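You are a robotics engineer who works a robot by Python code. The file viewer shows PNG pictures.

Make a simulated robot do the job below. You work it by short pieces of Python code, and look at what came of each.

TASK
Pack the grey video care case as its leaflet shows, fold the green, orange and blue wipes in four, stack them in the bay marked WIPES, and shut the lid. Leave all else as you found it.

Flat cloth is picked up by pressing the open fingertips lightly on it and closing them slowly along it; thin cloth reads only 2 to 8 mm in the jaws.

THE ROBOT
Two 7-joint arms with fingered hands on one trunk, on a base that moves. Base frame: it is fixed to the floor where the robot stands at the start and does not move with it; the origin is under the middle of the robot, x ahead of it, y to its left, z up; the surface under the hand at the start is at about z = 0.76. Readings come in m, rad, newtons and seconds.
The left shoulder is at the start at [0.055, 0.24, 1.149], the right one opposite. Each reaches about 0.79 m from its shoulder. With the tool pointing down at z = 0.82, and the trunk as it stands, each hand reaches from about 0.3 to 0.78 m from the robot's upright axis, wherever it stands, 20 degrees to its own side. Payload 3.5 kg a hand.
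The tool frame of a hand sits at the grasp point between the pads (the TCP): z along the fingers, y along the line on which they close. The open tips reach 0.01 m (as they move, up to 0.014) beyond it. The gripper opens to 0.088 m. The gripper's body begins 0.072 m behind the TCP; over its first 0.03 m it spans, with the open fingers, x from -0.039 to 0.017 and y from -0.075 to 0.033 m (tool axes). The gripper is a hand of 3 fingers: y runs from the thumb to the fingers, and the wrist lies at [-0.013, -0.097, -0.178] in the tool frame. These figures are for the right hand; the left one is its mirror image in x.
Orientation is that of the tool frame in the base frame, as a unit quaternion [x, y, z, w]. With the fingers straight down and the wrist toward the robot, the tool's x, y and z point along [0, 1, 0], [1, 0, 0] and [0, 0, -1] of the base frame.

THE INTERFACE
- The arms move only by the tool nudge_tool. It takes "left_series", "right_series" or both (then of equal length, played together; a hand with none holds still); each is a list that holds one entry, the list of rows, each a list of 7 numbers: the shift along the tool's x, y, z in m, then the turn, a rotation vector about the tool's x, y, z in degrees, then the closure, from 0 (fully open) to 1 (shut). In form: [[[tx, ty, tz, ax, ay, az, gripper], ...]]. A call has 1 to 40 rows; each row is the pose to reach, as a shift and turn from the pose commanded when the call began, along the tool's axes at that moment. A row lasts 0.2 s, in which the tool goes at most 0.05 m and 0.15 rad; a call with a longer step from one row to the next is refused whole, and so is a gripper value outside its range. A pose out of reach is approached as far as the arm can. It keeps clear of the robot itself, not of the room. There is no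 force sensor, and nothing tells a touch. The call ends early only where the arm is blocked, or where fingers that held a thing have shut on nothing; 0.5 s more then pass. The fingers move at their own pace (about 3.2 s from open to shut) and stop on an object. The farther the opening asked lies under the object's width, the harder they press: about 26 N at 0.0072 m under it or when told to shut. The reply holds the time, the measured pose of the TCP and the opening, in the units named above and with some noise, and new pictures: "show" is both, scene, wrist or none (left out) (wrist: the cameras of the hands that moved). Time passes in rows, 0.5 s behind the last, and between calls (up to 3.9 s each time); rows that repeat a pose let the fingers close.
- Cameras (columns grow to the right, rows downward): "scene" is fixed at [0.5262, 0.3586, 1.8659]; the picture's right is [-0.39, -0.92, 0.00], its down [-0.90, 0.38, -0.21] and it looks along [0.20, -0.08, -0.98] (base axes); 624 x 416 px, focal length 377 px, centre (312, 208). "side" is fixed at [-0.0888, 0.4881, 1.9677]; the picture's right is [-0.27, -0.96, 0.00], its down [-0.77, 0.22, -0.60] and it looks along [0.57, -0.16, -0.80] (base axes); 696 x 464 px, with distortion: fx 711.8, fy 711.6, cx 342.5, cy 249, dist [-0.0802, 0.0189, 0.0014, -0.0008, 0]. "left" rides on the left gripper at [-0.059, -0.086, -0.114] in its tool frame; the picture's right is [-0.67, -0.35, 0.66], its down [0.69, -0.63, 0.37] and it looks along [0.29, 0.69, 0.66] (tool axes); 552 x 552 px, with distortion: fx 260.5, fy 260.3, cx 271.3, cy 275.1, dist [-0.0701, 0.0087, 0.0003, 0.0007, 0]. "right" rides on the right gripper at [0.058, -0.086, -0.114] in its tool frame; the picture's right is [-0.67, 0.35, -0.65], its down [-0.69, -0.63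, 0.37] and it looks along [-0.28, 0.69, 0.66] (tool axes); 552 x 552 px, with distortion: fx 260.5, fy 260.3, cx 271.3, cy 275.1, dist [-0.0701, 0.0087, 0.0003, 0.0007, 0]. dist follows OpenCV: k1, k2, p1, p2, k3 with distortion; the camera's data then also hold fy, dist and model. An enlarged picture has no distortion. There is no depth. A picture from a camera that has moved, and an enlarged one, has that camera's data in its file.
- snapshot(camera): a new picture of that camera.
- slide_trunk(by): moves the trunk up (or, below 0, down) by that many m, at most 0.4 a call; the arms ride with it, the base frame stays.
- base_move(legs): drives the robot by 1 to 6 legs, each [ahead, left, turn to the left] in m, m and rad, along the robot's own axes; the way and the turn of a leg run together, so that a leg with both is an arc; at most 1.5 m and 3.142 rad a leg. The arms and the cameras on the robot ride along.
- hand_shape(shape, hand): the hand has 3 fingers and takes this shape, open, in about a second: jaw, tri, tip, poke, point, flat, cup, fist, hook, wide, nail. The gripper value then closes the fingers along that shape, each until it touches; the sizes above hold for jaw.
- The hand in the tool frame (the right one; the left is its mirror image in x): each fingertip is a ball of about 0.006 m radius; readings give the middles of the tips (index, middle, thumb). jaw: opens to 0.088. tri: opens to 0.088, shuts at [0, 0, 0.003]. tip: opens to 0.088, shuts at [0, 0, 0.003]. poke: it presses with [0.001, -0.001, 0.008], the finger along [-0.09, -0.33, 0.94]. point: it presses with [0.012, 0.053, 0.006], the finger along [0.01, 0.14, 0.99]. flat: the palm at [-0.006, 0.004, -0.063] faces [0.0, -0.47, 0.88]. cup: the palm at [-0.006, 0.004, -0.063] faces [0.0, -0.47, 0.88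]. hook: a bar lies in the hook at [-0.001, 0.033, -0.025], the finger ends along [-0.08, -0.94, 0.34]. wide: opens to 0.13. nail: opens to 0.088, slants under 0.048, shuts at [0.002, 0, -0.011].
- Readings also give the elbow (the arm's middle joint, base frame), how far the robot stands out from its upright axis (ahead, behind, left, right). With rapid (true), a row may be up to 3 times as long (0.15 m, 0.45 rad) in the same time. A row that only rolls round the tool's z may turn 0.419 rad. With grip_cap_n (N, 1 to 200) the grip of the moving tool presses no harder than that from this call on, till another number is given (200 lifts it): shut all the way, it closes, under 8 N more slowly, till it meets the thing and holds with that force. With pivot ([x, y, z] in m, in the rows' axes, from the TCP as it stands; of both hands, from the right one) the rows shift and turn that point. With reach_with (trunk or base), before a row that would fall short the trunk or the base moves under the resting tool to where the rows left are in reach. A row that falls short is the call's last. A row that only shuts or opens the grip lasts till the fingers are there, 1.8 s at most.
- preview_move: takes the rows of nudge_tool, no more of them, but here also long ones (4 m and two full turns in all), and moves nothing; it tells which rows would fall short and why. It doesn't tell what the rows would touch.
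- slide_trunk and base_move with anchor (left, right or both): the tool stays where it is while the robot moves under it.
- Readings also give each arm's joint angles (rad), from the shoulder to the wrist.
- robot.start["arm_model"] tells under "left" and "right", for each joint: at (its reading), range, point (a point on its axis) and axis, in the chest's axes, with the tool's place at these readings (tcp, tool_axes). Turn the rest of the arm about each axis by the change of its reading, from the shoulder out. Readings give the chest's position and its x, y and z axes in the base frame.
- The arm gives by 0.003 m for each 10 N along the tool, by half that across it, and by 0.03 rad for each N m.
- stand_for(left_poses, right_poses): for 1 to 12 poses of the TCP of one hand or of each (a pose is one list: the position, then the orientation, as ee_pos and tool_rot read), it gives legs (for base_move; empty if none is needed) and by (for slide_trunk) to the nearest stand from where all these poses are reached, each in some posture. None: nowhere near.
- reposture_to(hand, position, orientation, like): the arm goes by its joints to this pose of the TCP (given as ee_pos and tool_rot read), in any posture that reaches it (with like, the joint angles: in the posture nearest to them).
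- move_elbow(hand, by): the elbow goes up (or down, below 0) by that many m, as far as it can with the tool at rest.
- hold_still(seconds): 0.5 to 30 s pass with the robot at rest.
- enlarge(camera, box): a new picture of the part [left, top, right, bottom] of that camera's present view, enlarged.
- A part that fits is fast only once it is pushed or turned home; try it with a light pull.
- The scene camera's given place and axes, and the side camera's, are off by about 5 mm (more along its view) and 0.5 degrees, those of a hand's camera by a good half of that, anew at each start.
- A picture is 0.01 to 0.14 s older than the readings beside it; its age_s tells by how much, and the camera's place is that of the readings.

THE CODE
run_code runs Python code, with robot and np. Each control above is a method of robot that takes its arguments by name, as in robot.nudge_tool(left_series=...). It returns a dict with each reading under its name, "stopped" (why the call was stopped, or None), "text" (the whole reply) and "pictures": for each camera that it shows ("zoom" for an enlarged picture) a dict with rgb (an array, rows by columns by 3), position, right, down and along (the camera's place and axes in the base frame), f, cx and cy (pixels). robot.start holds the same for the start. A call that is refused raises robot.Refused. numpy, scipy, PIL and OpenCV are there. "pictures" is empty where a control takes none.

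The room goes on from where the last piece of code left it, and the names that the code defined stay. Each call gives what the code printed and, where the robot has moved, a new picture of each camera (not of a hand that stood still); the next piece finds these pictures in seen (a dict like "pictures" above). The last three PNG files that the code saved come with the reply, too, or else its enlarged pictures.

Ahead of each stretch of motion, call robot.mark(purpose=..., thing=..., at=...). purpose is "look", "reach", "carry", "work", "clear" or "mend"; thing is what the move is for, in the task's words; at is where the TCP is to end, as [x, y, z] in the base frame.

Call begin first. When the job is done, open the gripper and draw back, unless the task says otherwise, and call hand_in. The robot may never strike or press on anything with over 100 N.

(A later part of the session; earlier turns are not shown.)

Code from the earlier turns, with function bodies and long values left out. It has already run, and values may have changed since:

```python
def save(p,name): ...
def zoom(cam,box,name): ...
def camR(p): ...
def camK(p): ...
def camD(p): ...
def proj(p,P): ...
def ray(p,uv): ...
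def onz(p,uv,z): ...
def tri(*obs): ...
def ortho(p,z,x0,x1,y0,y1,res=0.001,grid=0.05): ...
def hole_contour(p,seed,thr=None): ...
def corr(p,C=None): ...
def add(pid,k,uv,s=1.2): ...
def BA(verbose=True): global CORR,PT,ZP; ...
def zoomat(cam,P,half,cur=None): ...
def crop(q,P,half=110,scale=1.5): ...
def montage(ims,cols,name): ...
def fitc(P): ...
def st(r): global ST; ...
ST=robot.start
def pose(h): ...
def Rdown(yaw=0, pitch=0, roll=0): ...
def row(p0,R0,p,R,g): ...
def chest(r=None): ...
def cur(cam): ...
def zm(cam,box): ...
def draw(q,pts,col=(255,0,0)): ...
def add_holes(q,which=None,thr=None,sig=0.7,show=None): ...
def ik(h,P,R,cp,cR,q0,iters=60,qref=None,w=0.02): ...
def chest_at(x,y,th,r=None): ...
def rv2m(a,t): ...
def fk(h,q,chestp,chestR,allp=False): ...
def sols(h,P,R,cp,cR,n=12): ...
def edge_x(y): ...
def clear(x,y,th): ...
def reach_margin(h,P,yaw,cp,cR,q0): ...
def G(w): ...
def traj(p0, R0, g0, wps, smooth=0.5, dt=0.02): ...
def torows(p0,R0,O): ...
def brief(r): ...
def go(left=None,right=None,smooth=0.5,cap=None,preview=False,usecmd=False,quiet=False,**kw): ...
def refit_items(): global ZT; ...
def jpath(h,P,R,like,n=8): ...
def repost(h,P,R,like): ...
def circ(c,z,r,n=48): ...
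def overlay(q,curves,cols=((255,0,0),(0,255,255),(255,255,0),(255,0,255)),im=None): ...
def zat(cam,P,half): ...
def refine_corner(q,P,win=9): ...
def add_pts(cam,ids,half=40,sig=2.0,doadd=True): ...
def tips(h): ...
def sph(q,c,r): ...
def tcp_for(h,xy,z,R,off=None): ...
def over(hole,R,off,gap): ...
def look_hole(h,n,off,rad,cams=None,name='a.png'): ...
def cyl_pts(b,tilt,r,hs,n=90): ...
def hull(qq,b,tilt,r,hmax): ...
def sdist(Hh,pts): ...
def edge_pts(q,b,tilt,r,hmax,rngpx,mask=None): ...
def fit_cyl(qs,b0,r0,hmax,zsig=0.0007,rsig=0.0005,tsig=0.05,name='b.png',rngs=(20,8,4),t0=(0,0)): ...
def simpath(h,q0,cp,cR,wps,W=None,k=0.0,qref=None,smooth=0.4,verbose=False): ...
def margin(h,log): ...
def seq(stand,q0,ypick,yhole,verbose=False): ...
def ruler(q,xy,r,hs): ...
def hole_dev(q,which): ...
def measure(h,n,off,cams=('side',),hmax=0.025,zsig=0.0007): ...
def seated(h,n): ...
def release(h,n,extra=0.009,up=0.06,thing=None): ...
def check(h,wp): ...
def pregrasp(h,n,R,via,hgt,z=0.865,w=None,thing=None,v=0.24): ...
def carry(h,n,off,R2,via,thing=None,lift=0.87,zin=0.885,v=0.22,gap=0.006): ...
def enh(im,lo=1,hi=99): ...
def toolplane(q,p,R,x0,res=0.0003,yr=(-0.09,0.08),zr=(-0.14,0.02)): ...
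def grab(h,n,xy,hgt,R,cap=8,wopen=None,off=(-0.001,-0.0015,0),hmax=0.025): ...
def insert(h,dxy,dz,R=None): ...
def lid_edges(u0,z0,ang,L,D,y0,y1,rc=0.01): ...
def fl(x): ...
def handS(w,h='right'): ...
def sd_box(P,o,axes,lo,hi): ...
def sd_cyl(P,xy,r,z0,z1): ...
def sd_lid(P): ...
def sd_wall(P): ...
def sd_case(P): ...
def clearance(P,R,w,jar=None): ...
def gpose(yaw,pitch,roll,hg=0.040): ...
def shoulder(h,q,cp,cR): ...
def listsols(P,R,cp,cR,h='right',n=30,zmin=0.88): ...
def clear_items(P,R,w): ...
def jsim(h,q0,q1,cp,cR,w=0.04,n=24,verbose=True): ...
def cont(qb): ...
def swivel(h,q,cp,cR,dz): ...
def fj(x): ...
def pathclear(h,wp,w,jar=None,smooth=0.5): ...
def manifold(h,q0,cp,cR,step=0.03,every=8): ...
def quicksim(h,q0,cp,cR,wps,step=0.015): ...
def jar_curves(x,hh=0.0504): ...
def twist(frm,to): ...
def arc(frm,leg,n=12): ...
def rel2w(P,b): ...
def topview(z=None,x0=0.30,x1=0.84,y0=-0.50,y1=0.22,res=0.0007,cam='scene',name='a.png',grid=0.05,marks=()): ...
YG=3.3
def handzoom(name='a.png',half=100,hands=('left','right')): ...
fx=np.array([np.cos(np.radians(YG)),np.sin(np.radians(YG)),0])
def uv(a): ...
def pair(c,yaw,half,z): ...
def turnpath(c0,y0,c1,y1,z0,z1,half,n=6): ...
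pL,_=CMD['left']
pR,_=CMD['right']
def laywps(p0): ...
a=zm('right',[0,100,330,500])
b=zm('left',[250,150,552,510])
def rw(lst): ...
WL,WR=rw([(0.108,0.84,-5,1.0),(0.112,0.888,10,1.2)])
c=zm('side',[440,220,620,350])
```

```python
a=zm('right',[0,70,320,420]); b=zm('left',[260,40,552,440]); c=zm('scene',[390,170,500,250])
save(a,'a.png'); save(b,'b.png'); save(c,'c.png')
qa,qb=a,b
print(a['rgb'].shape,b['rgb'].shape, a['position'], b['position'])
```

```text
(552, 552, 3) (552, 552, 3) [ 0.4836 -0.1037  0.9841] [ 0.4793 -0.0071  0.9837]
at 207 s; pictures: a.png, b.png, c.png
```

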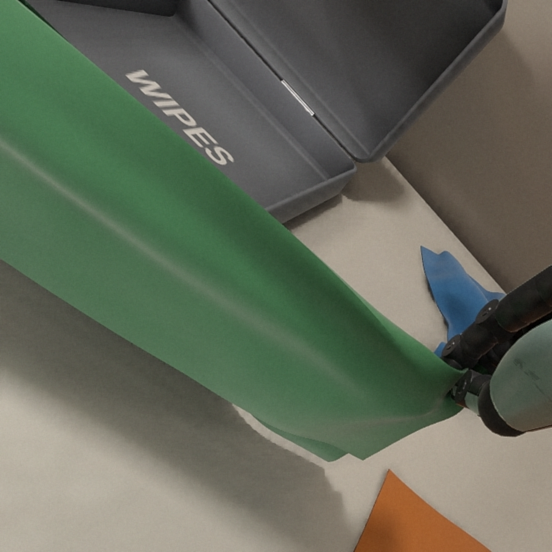

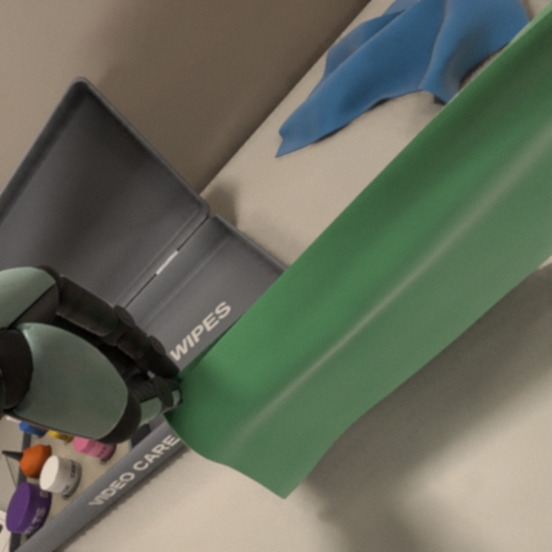

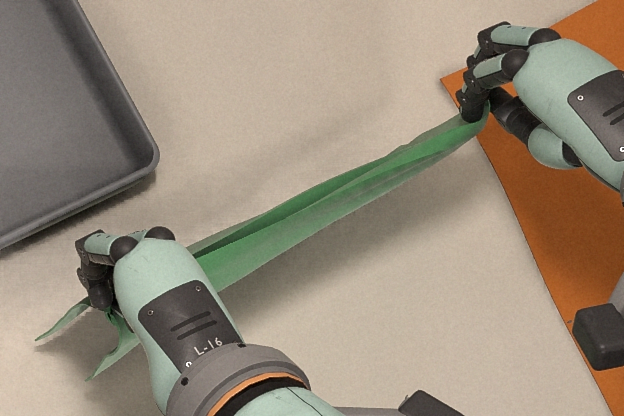

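```python
WL,WR=rw([(0.088,0.870,10,0.8),(0.06,0.848,10,0.8)])
robot.mark(purpose='work',thing='green wipe',at=[float(v) for v in (pL-0.012*fx)[:2]]+[0.783])
r=go(left=WL,right=WR,usecmd=True,smooth=0.3)
c=zm('scene',[390,170,510,270]); save(c,'c.png')
```

```text
t=209.2 stopped=None
 left [0.5268, 0.0565, 0.8462] yaw 3.5 z [ 0.166  0.016 -0.986] w 0.0043 q [0.859, 1.187, -0.681, 2.349, 1.082, -1.773, 1.819] el [0.275, 0.317, 0.976]
 right [0.5384, -0.1588, 0.847] yaw 3.3 z [ 0.17   0.012 -0.985] w 0.0027 q [1.361, 0.546, -1.108, 2.011, 1.162, -2.124, 2.187] el [0.407, -0.464, 0.965]
 base [0.0238, -0.1672, 0.0] chest [0.0716, -0.1666, 1.0665]
at 210 s; pictures: scene, right, left, side, c.png
```

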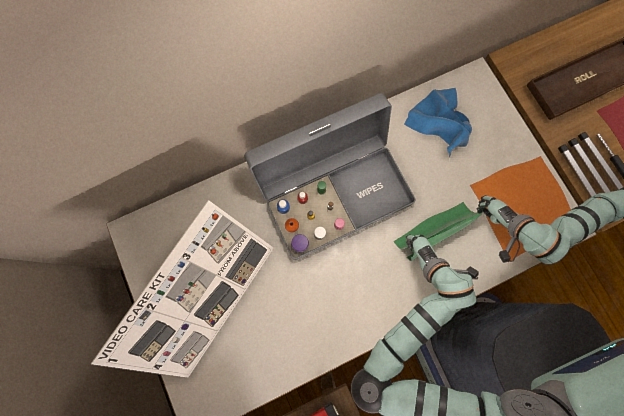

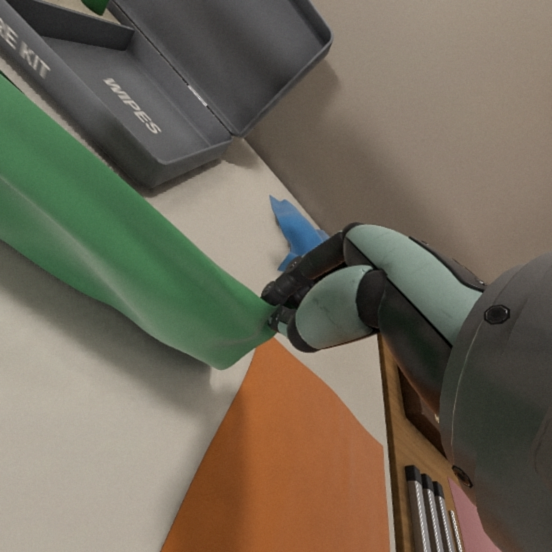

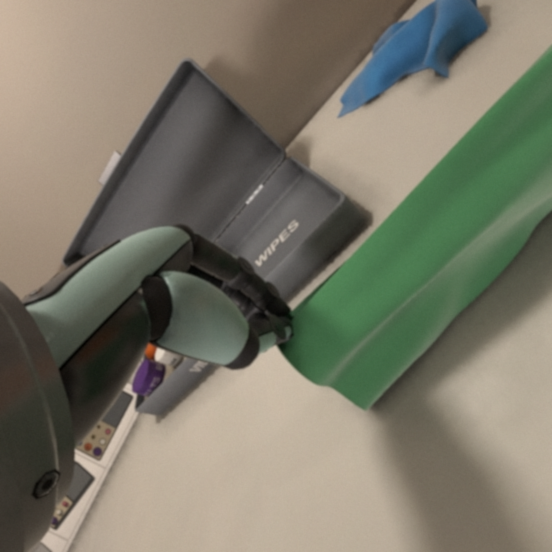

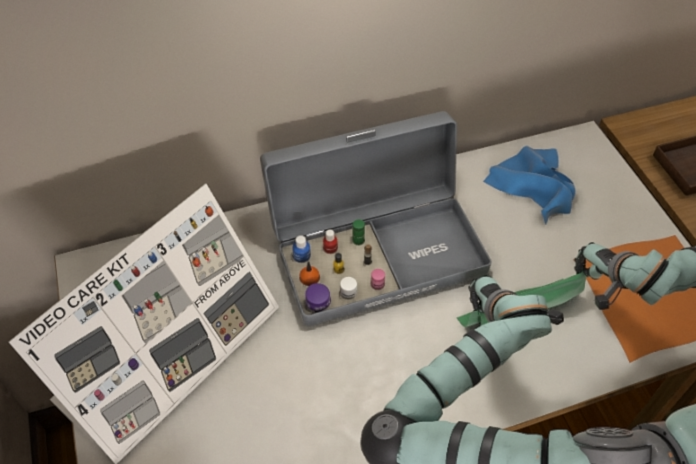

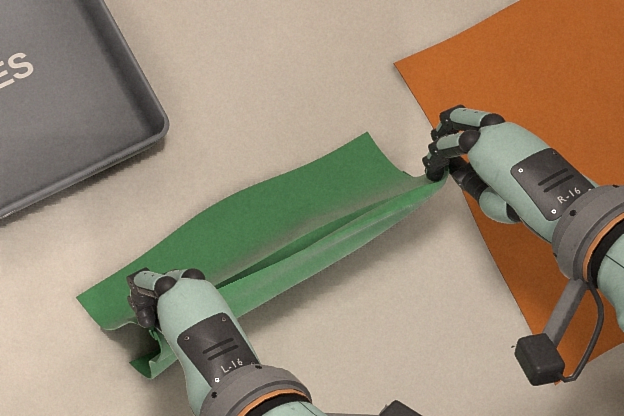

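```python
a=zm('scene',[390,225,435,270]); b=zm('left',[280,280,480,450]); c=zm('side',[445,290,515,345])
save(a,'a.png'); save(b,'b.png'); save(c,'c.png')
```

```text
at 210 s; pictures: a.png, b.png, c.png
```

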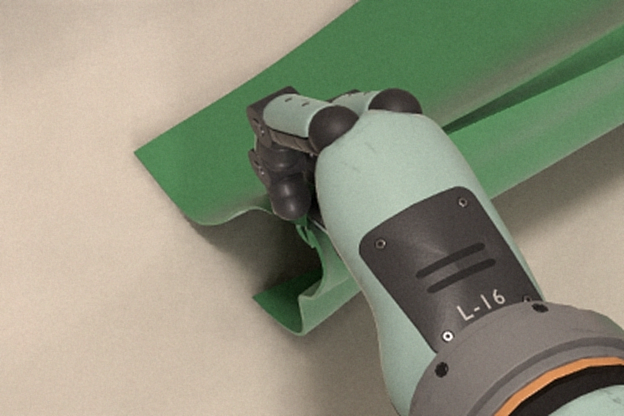

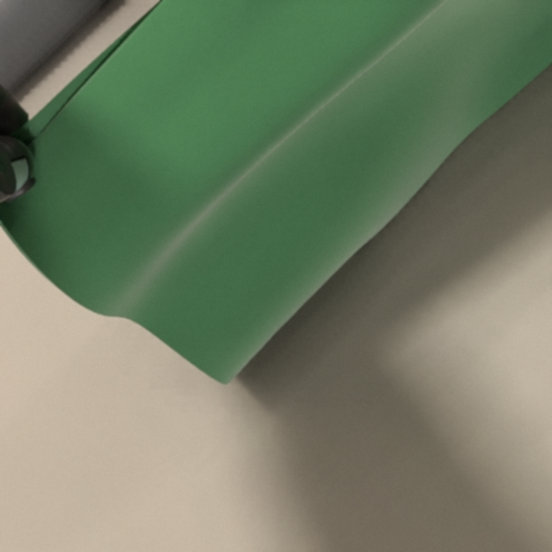

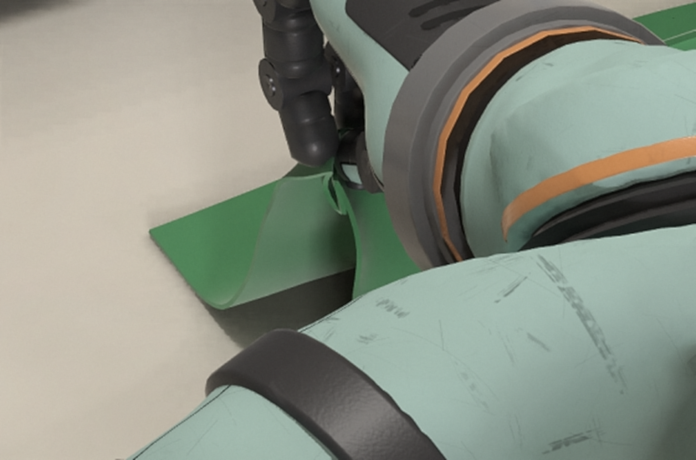

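```python
WL,WR=rw([(0.018,0.842,4,1.0)])
check('left',WL)
r=go(left=WL,right=WR,usecmd=True,smooth=0.3)
c=zm('scene',[390,180,510,280]); save(c,'c.png')
a=zm('scene',[395,232,445,282]); save(a,'a.png')
b=zm('side',[450,295,520,355]); save(b,'b.png')
```

```text
sim [ 0.84  1.24 -0.68  2.44  1.22 -1.83  1.9 ] err 0.0 (0.07, 4) elbow zmin 0.977
t=211.4 stopped=None
 left [0.4847, 0.0538, 0.8403] yaw 3.5 z [ 0.073  0.011 -0.997] w 0.0043 q [0.845, 1.23, -0.682, 2.45, 1.218, -1.861, 1.918] el [0.268, 0.3241, 0.984]
 right [0.4972, -0.1616, 0.8406] yaw 3.4 z [ 0.071  0.002 -0.997] w 0.0027 q [1.354, 0.541, -1.108, 2.096, 1.353, -2.269, 2.332] el [0.406, -0.463, 0.962]
 base [0.0238, -0.1672, 0.0] chest [0.0714, -0.1667, 1.0665]
at 211 s; pictures: scene, right, left, side, c.png, a.png, b.png
```

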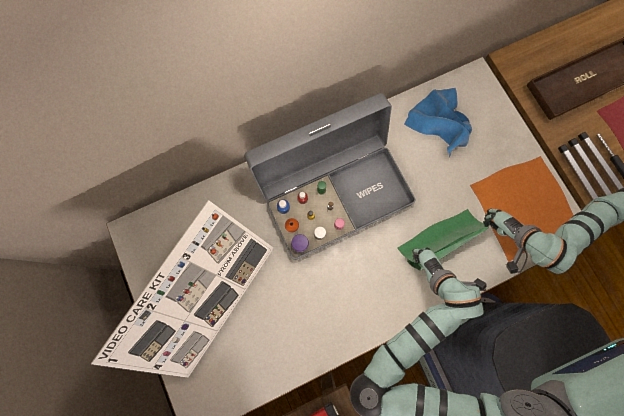

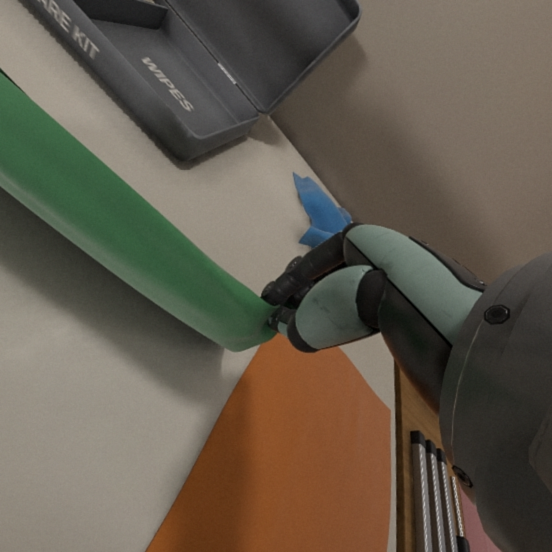

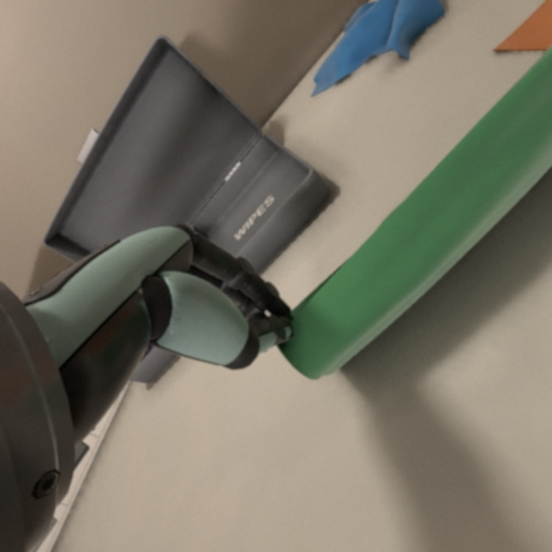

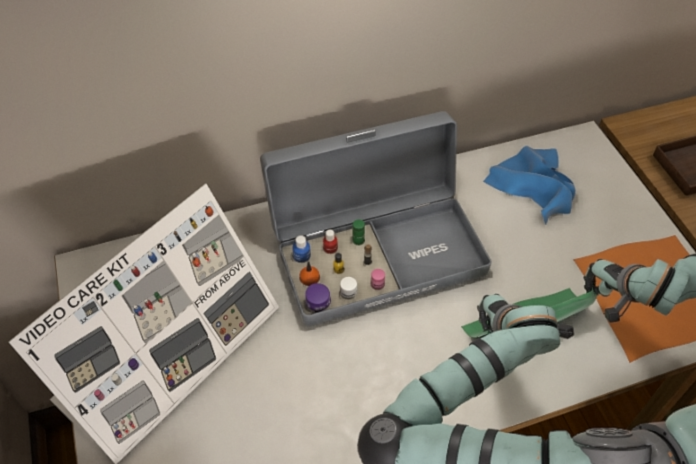

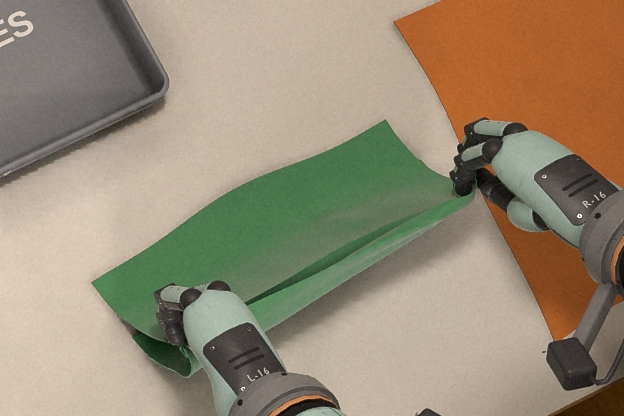

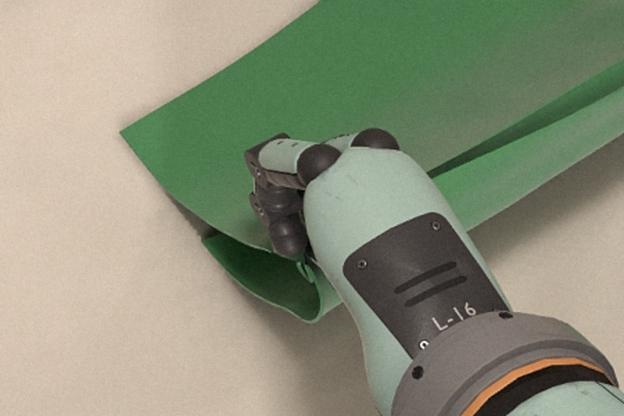

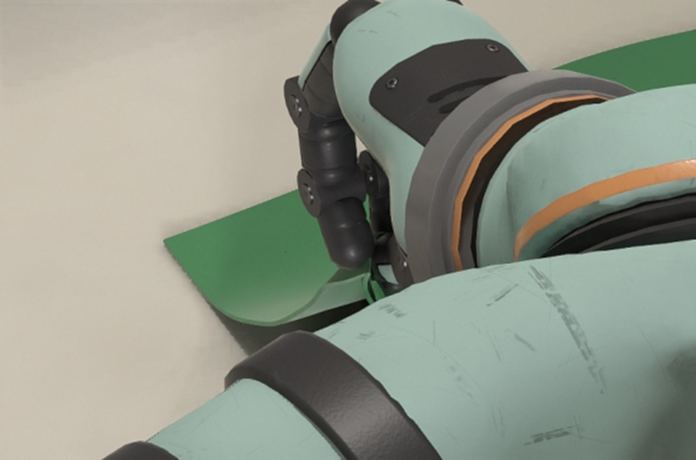

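```python
A=corr(a)
for n,u in (('top corner',(120,131)),('bot corner',(203,237))):
    print(n,np.round(onz(A,u,0.764),4))
Cc=corr(c)
for n,u in (('top L',(92,283)),('top mid',(238,187)),('top R',(386,121))):
    print(n,np.round(onz(Cc,u,0.764),4))
# belly silhouette
for z in (0.78,0.80,0.82): print(z,np.round(onz(A,(312,322),z),4), np.round(onz(Cc,(330,290),z),4))
print(tips('left'),tips('right'))
a2=zm('left',[260,270,420,420]); save(a2,'a.png')
b2=zm('right',[150,240,310,400]); save(b2,'b.png')
c2=zm('side',[545,270,615,330]); save(c2,'c.png')
```

```text
top corner [0.5428 0.0786 0.764 ]
bot corner [0.4979 0.0679 0.764 ]
top L [0.5418 0.0784 0.764 ]
top mid [ 0.5632 -0.0476  0.764 ]
top R [ 0.5649 -0.168   0.764 ]
0.78 [0.4577 0.0503 0.78  ] [ 0.4729 -0.0679  0.78  ]
0.8 [0.4589 0.056  0.8   ] [ 0.4739 -0.0601  0.8   ]
0.82 [0.4602 0.0616 0.82  ] [ 0.4749 -0.0523  0.82  ]
[[0.4924 0.0492 0.8379]
 [0.4887 0.0622 0.8396]
 [0.4817 0.0524 0.8398]] [[ 0.5016 -0.1574  0.8402]
 [ 0.5113 -0.1714  0.8361]
 [ 0.5039 -0.1688  0.8438]]
at 211 s; pictures: a.png, b.png, c.png
```

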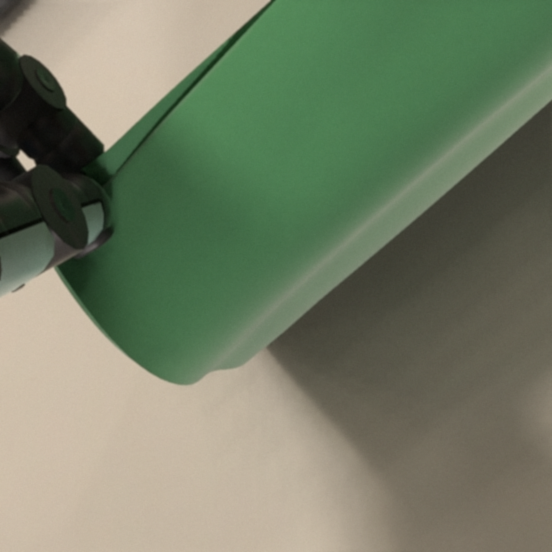

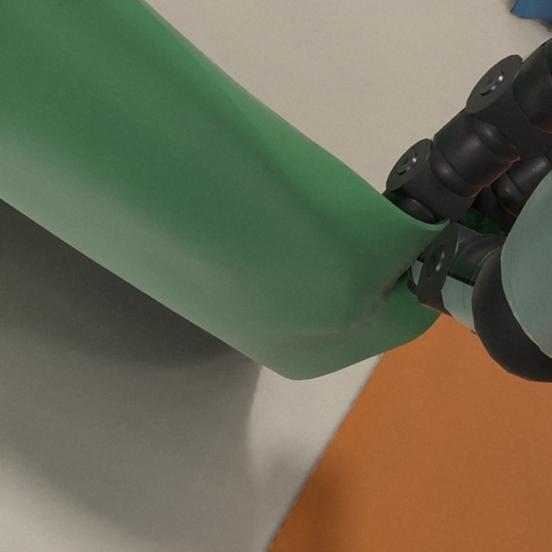

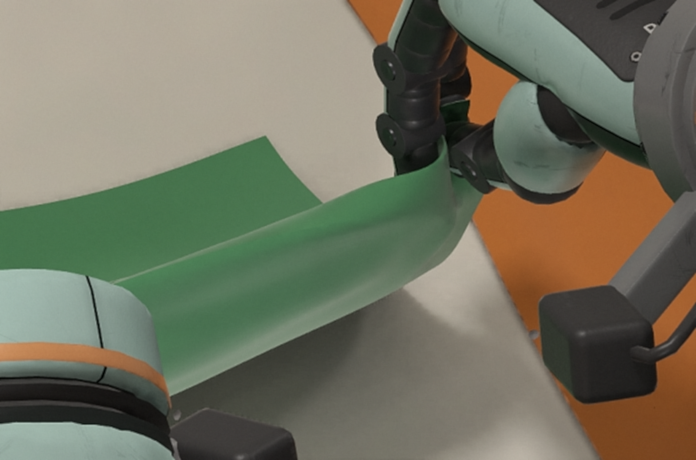

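```python
WL,WR=rw([(-0.004,0.808,0,1.0)])
check('left',WL)
r=go(left=WL,right=WR,usecmd=True,smooth=0.3)
c=zm('scene',[390,185,510,285]); save(c,'c.png')
a=zm('scene',[395,235,445,285]); save(a,'a.png')
b=zm('side',[450,300,520,360]); save(b,'b.png')
```

```text
sim [ 0.77  1.21 -0.72  2.45  1.18 -1.82  1.9 ] err 0.0 (0.06, 4) elbow zmin 0.97
t=213.1 stopped=None
 left [0.4626, 0.053, 0.8066] yaw 3.6 z [-0.     0.006 -1.   ] w 0.0043 q [0.778, 1.213, -0.728, 2.457, 1.183, -1.845, 1.925] el [0.258, 0.325, 0.97]
 right [0.4754, -0.1623, 0.8065] yaw 3.4 z [ 0.004 -0.001 -1.   ] w 0.0027 q [1.293, 0.527, -1.154, 2.103, 1.33, -2.248, 2.351] el [0.397, -0.464, 0.943]
 base [0.0238, -0.1672, 0.0] chest [0.0713, -0.1666, 1.0665]
at 213 s; pictures: scene, right, left, side, c.png, a.png, b.png
```

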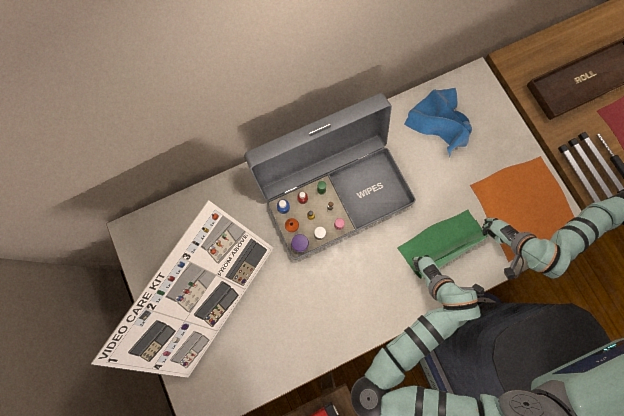

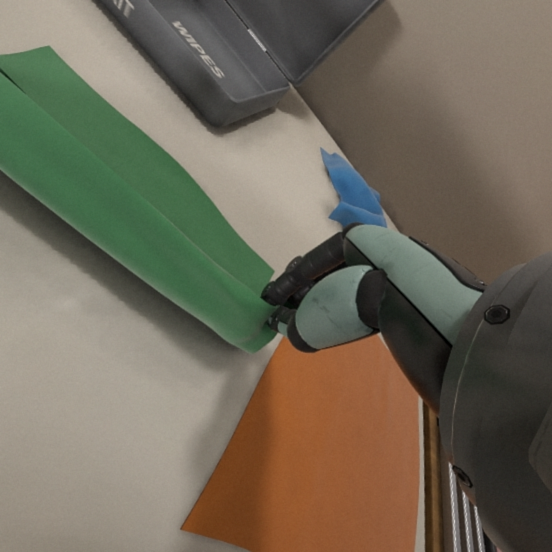

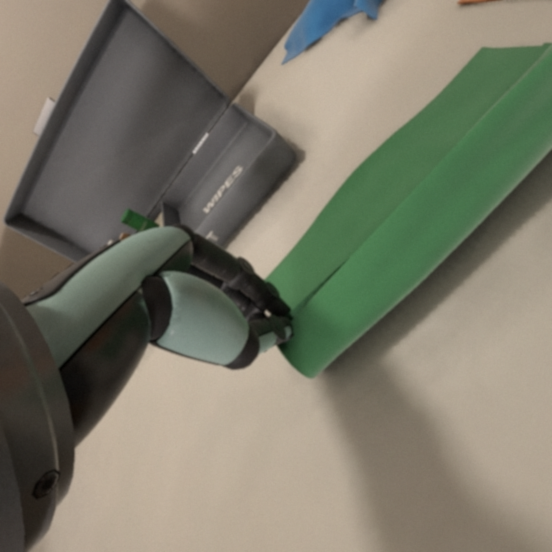

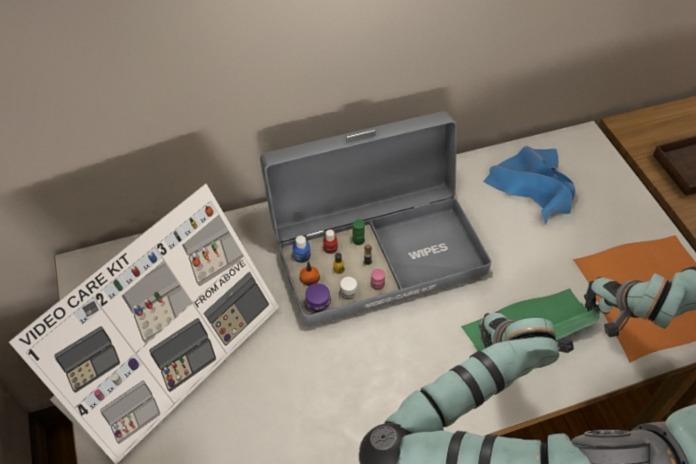

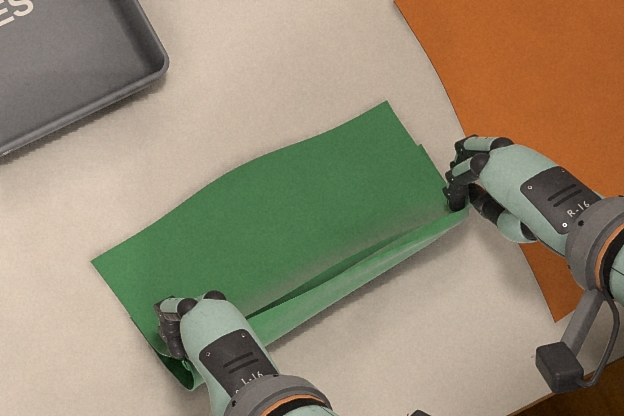

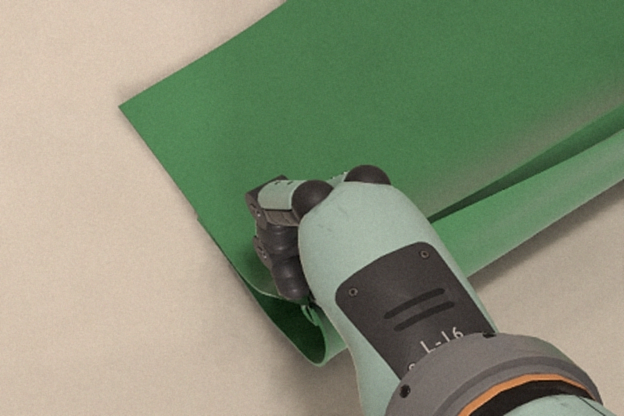

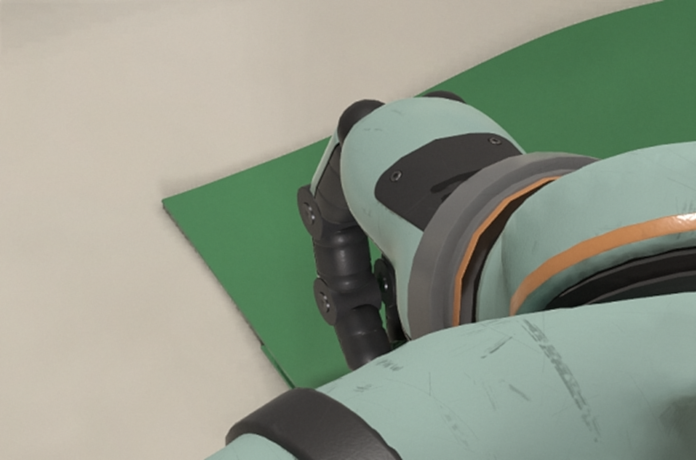

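```python
robot.mark(purpose='work',thing='green wipe',at=[0.413,0.053,0.807])
r=robot.base_move(legs=[[-0.05,0,0]]); st(r) if st.__code__.co_argcount else None
brief(r)
c=zm('scene',[395,195,515,295]); save(c,'c.png')
a=zm('scene',[400,245,450,295]); save(a,'a.png')
```

```text
t=214.6 stopped=None
 left [0.4116, 0.0529, 0.8063] yaw 3.6 z [-0.002  0.007 -1.   ] w 0.0043 q [0.78, 1.211, -0.728, 2.454, 1.182, -1.845, 1.923] el [0.207, 0.325, 0.97]
 right [0.4243, -0.1624, 0.8065] yaw 3.4 z [ 0.003 -0.003 -1.   ] w 0.0027 q [1.293, 0.527, -1.154, 2.101, 1.33, -2.246, 2.347] el [0.346, -0.464, 0.943]
 base [-0.0297, -0.1725, 0.0] chest [0.0198, -0.1667, 1.0665]
at 215 s; pictures: scene, right, left, side, c.png, a.png
```

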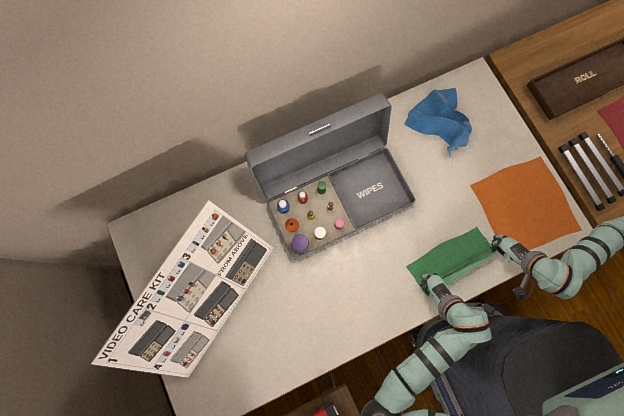

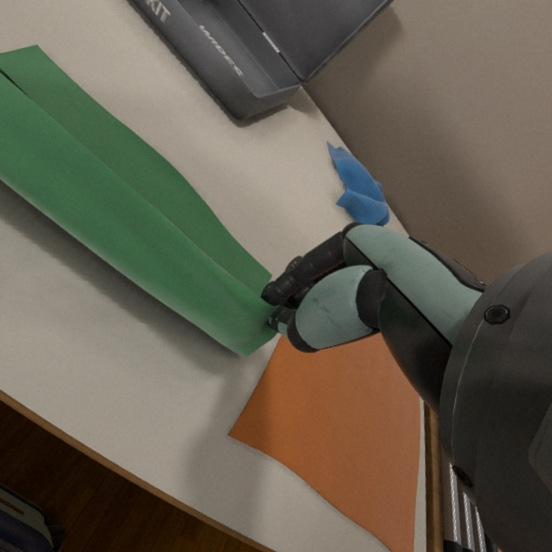

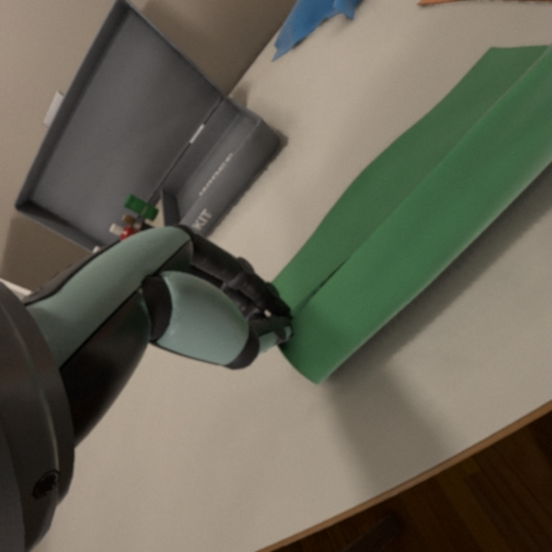

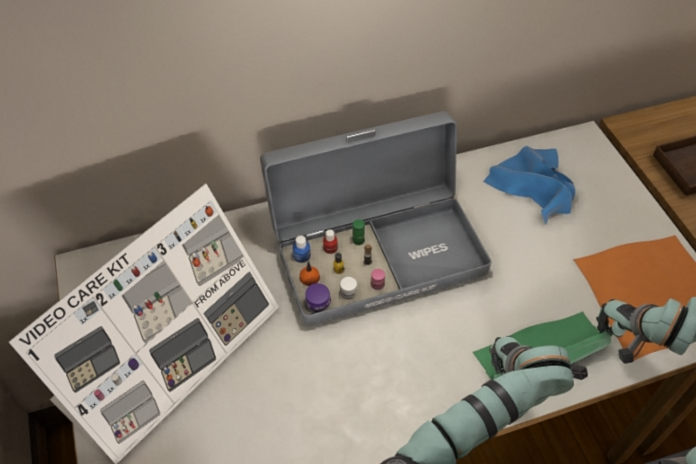

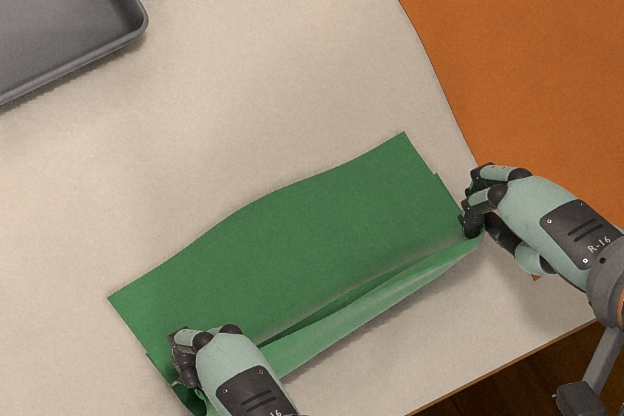

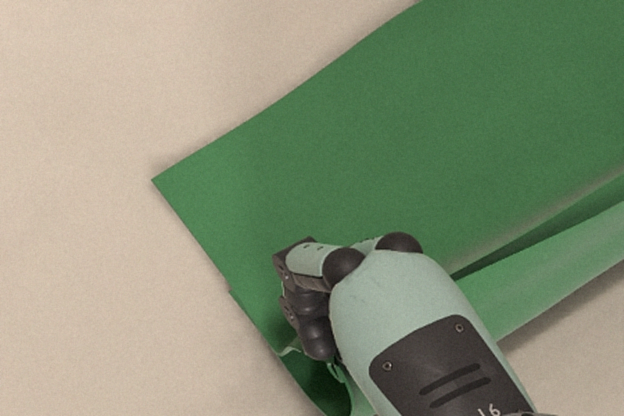

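```python
print(ST['time'], ST['robot x, y, heading'])
WL,WR=rw([(-0.045,0.85,-3,0.8),(-0.035,0.892,-8,0.9)])
check('left',WL); check('right',WR)
robot.mark(purpose='mend',thing='green wipe',at=[float(v) for v in WL[-1][0]])
r=go(left=WL,right=WR)
c=zm('scene',[400,205,520,305]); save(c,'c.png')
a=zm('scene',[405,240,455,290]); save(a,'a.png')
b=zm('side',[455,290,545,380]); save(b,'b.png')
```

```text
214.6 [-0.0297, -0.1725, 0.0]
sim [ 1.09  1.27 -0.66  2.33  1.72 -1.96  1.9 ] err 0.0 (0.06, 4) elbow zmin 0.975
sim [ 1.5   0.57 -1.    1.99  1.76 -2.29  2.31] err 0.0 (0.42, 4) elbow zmin 0.948
t=217.4 stopped=None
 left [0.4313, 0.0507, 0.8923] yaw 3.5 z [-0.135 -0.01  -0.991] w 0.0043 q [1.1, 1.285, -0.67, 2.346, 1.728, -1.963, 1.92] el [0.244, 0.318, 1.035]
 right [0.4432, -0.1642, 0.892] yaw 3.5 z [-0.139 -0.008 -0.99 ] w 0.0027 q [1.506, 0.579, -1.002, 2.007, 1.768, -2.299, 2.321] el [0.37, -0.46, 1.013]
 base [-0.0295, -0.1725, 0.0] chest [0.0202, -0.1667, 1.0671]
at 219 s; pictures: scene, right, left, side, c.png, a.png, b.png
```

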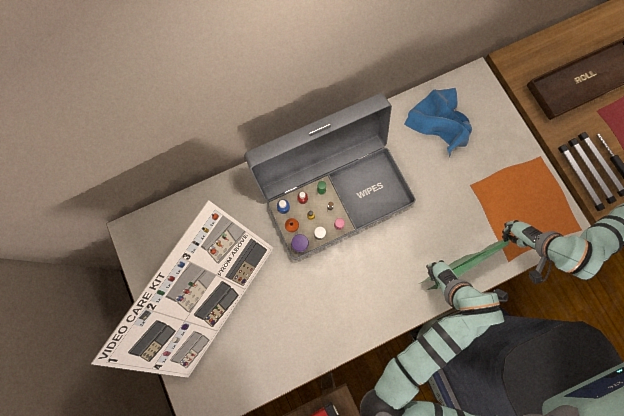

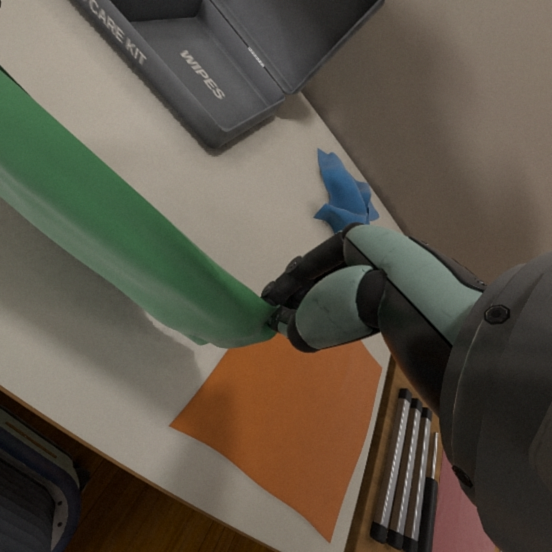

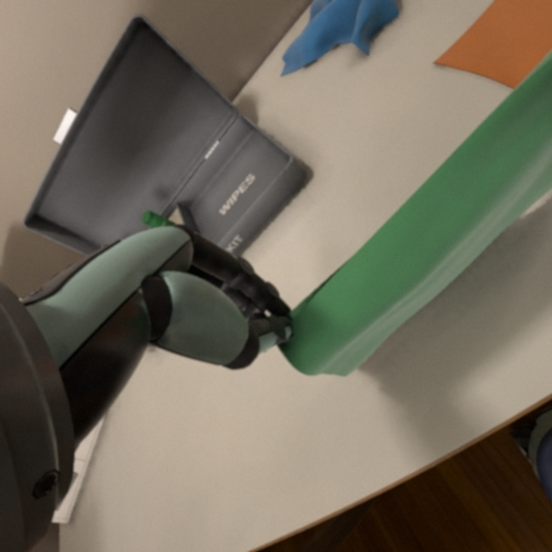

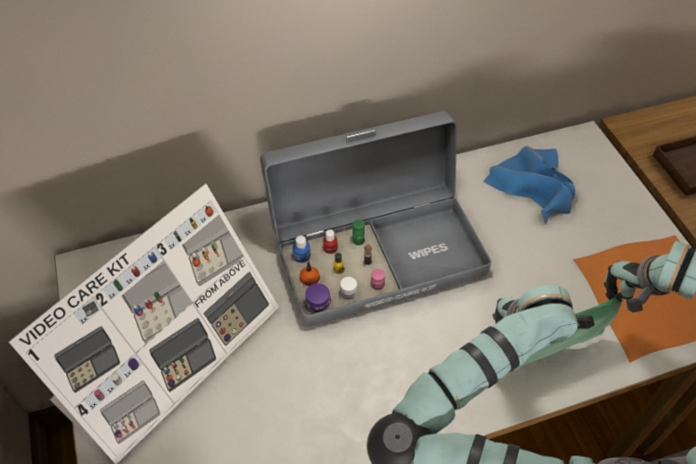

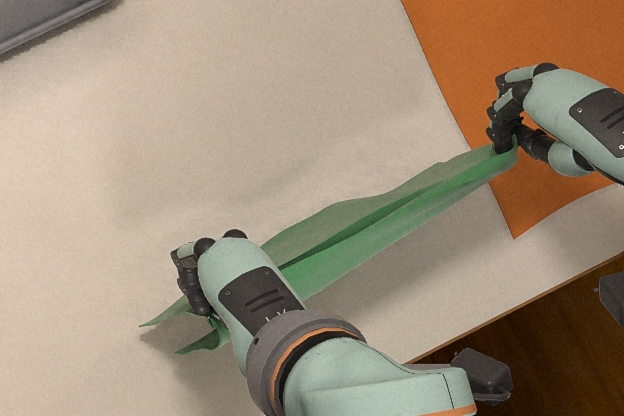

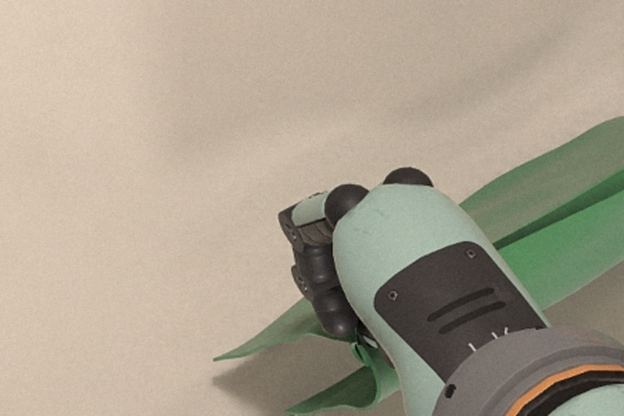

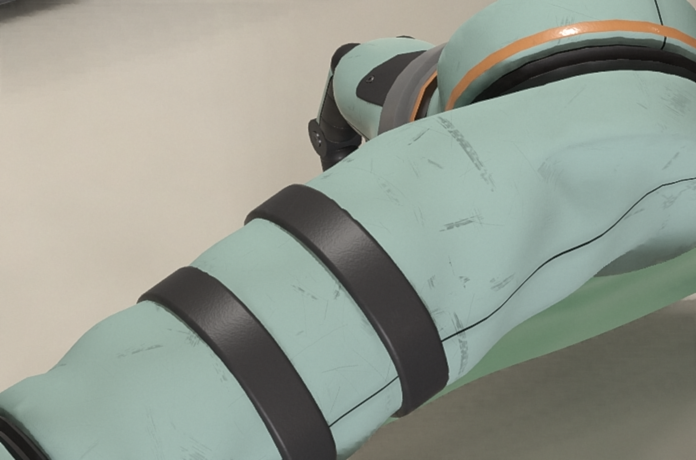

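```python
WL,WR=rw([(-0.02,0.880,-9,0.5),(0.004,0.869,-10,0.6)])
robot.mark(purpose='work',thing='green wipe',at=[0.56,0.058,0.783])
r=go(left=WL,right=WR,usecmd=True,smooth=0.3)
def look1(bx=(392,205,512,305)):
    global a,b,c
    c=zm('scene',list(bx)); save(c,'c.png')
    a=zat('scene',pose('left')[0]*[1,1,0]+[-0.01,0.02,0.78],22); save(a,'a.png')
    b=zat('side',pose('right')[0]*[1,1,0]+[-0.01,0.04,0.79],50); save(b,'b.png')
look1()
```

```text
t=220.5 stopped=None
 left [0.4704, 0.0531, 0.8689] yaw 3.4 z [-0.172 -0.011 -0.985] w 0.0043 q [1.086, 1.19, -0.695, 2.166, 1.653, -1.922, 1.777] el [0.257, 0.305, 1.012]
 right [0.4826, -0.1615, 0.8689] yaw 3.5 z [-0.17  -0.012 -0.985] w 0.0027 q [1.433, 0.524, -0.951, 1.831, 1.63, -2.208, 2.096] el [0.365, -0.452, 0.988]
 base [-0.0295, -0.1725, 0.0] chest [0.0205, -0.1666, 1.0671]
at 221 s; pictures: scene, right, left, side, c.png, a.png, b.png
```

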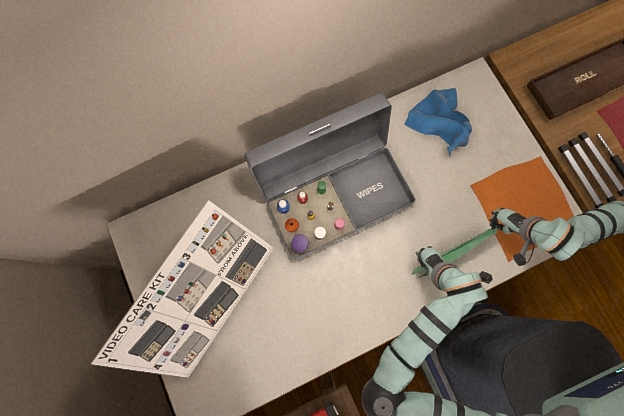

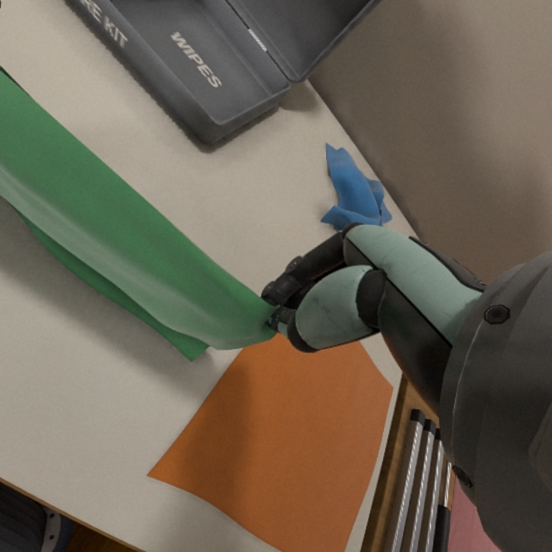

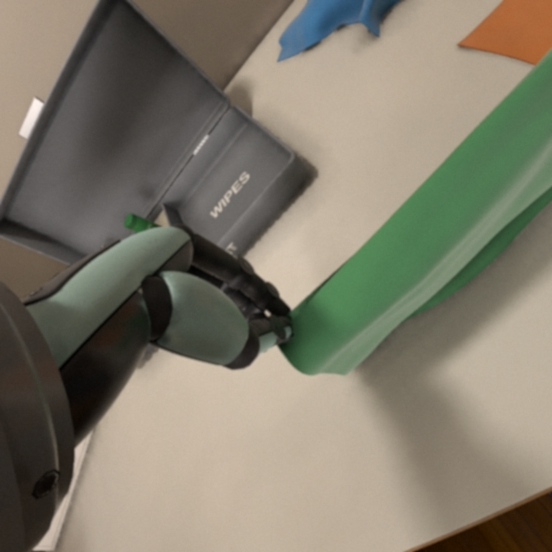

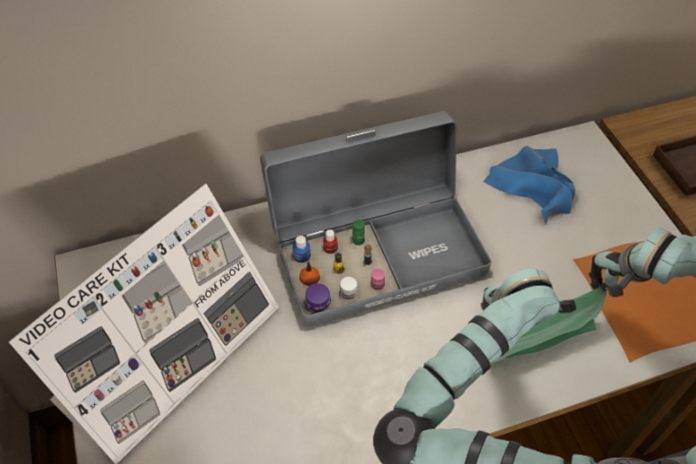

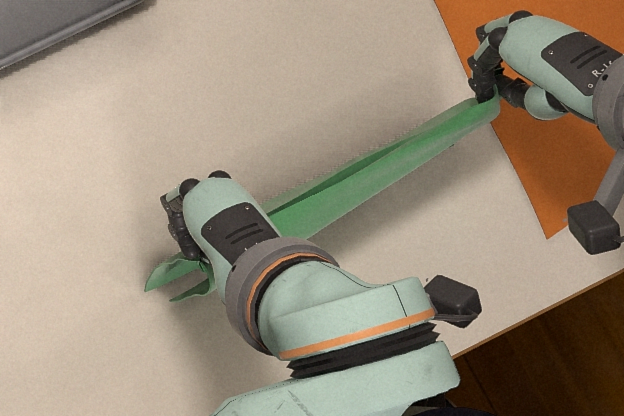

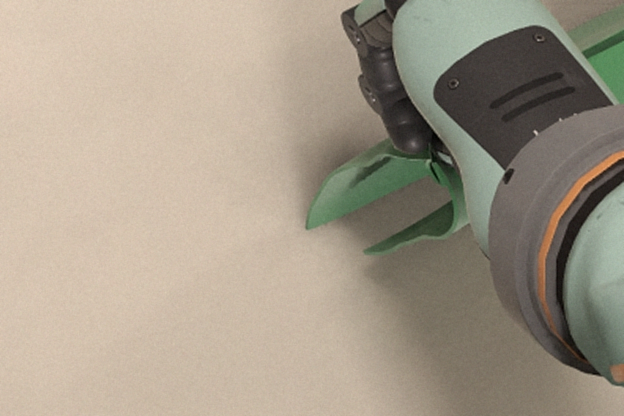

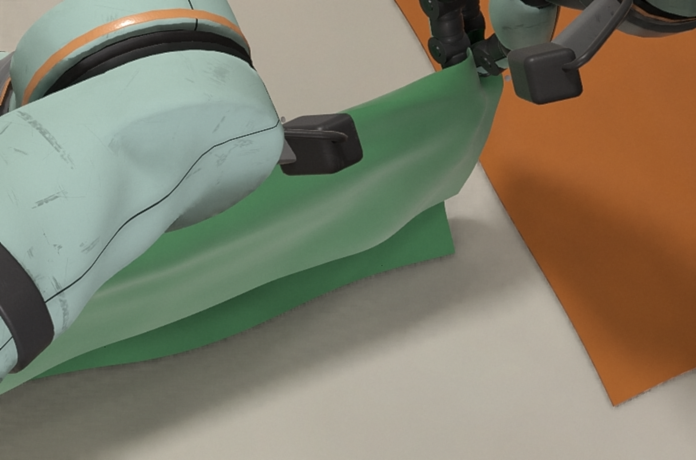

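```python
rz=zm('right',[0,190,260,400]); lz=zm('left',[280,150,552,420])
save(rz,'a.png'); save(lz,'b.png')
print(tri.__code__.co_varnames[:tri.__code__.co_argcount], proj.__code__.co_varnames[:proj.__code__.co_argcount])
B=corr(b);A=corr(a)
print('R far corner',np.round(onz(B,(454,254),0.764),4))
print('far edge',[np.round(onz(B,u,0.764),3).tolist() for u in ((350,284),(250,328),(150,358),(50,375))])
for z in (0.764,0.775,0.785,0.795): print(z,'L far',np.round(onz(A,(306,229),z),4),'L near',np.round(onz(A,(364,251),z),4),'R near',np.round(onz(B,(457,196),z),4))
```

```text
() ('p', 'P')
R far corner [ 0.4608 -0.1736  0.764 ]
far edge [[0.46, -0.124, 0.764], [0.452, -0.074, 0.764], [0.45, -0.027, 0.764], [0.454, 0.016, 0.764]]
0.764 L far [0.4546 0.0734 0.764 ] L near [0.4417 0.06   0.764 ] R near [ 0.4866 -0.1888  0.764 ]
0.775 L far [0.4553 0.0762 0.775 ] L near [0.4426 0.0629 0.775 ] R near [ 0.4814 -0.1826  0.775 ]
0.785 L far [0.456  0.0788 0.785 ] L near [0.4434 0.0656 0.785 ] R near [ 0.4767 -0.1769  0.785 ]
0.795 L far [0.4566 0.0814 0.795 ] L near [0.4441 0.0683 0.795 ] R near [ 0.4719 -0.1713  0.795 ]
at 221 s; pictures: a.png, b.png
```

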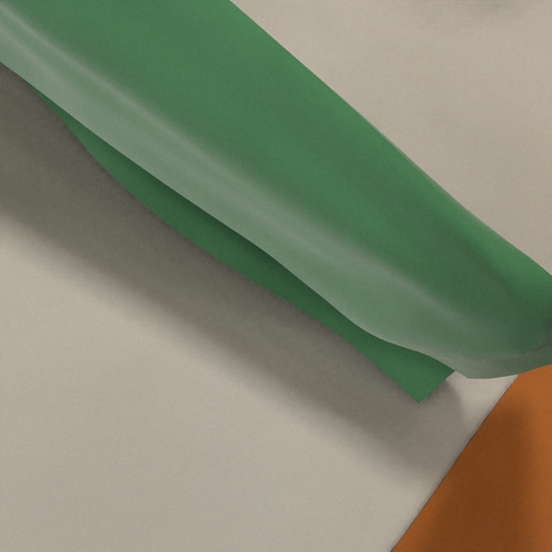

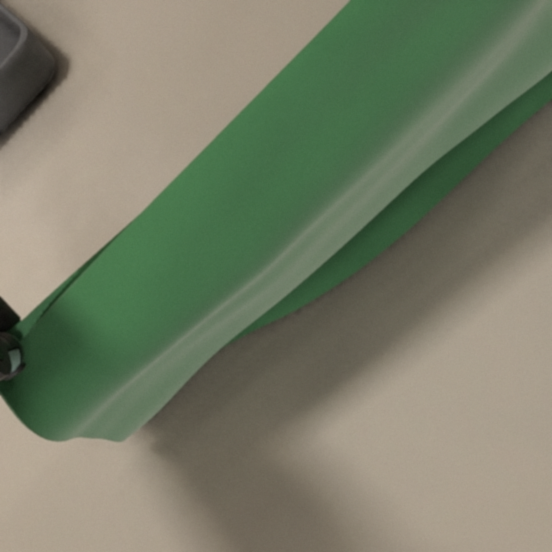

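```python
RZ=corr(rz); LZ=corr(lz)
print(tri((B,(457,196)),(RZ,(468,378))))
print(tri((A,(364,251)),(LZ,(122,442))))
print(tri((B,(454,254)),(RZ,(419,403))))
def ray(p,u):
    d=np.array(p['along'])+np.array(p['right'])*(u[0]-p['cx'])/p['f']+np.array(p['down'])*(u[1]-p['cy'])/p['f']
    return np.array(p['position']),d/np.linalg.norm(d)
def curve_tri(p1,u,p2,poly,z0=0.75,z1=1.0):
    poly=np.array(poly,float); best=None
    for z in np.arange(z0,z1,0.0005):
        P=onz(p1,u,z); v=np.array(proj(p2,P))[:2]
        dm=1e9
        for i in range(len(poly)-1):
            e=poly[i+1]-poly[i]; t=np.clip((v-poly[i])@e/(e@e),0,1); dm=min(dm,np.linalg.norm(v-poly[i]-t*e))
        if best is None or dm<best[0]: best=(dm,P)
    return round(best[0],1),np.round(best[1],4)
near_r=[(0,62),(60,110),(130,160),(200,208),(260,250),(320,300),(370,335),(420,352),(468,378)]
for u in ((420,210),(370,248),(280,277),(200,310),(120,338)):
    print(u,curve_tri(B,u,RZ,near_r,0.76,0.86))
```

```text
(array([ 0.4784, -0.1787,  0.7817]), [0.0002, 0.0002])
(array([0.4424, 0.0648, 0.7809]), [0.0007, 0.0007])
(array([ 0.4605, -0.173 ,  0.7649]), [0.0002, 0.0002])
(420, 210) (np.float64(0.0), array([ 0.4662, -0.1486,  0.803 ]))
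(370, 248) (np.float64(0.1), array([ 0.4608, -0.1263,  0.791 ]))
(280, 277) (np.float64(0.0), array([ 0.4568, -0.0821,  0.7945]))
(200, 310) (np.float64(0.1), array([ 0.4518, -0.0436,  0.794 ]))
(120, 338) (np.float64(0.2), array([ 0.4467, -0.0045,  0.7985]))
at 221 s; pictures: none, as the robot has not moved
```

```python
def rw2(lst):
    L=[];R=[]
    for sl,sr,z,pit,t in lst:
        for p0,o,s in ((pL,L,sl),(pR,R,sr)):
            p=p0+s*fx; p[2]=z; o.append((p,Rdown(YG,pit),None,('t',t)))
    return L,R
WL,WR=rw2([(0.014,-0.004,0.847,-12,0.9)])
r=go(left=WL,right=WR,usecmd=True,smooth=0.3)
look1()
```

```text
t=222.6 stopped=None
 left [0.4805, 0.0532, 0.8476] yaw 3.4 z [-0.205 -0.012 -0.979] w 0.0043 q [1.052, 1.136, -0.693, 2.096, 1.62, -1.913, 1.723] el [0.261, 0.297, 0.994]
 right [0.4741, -0.1621, 0.8477] yaw 3.6 z [-0.202 -0.012 -0.979] w 0.0027 q [1.386, 0.511, -0.956, 1.838, 1.609, -2.203, 2.093] el [0.361, -0.453, 0.972]
 base [-0.0295, -0.1725, 0.0] chest [0.0208, -0.1666, 1.066]
at 223 s; pictures: scene, right, left, side, c.png, a.png, b.png
```

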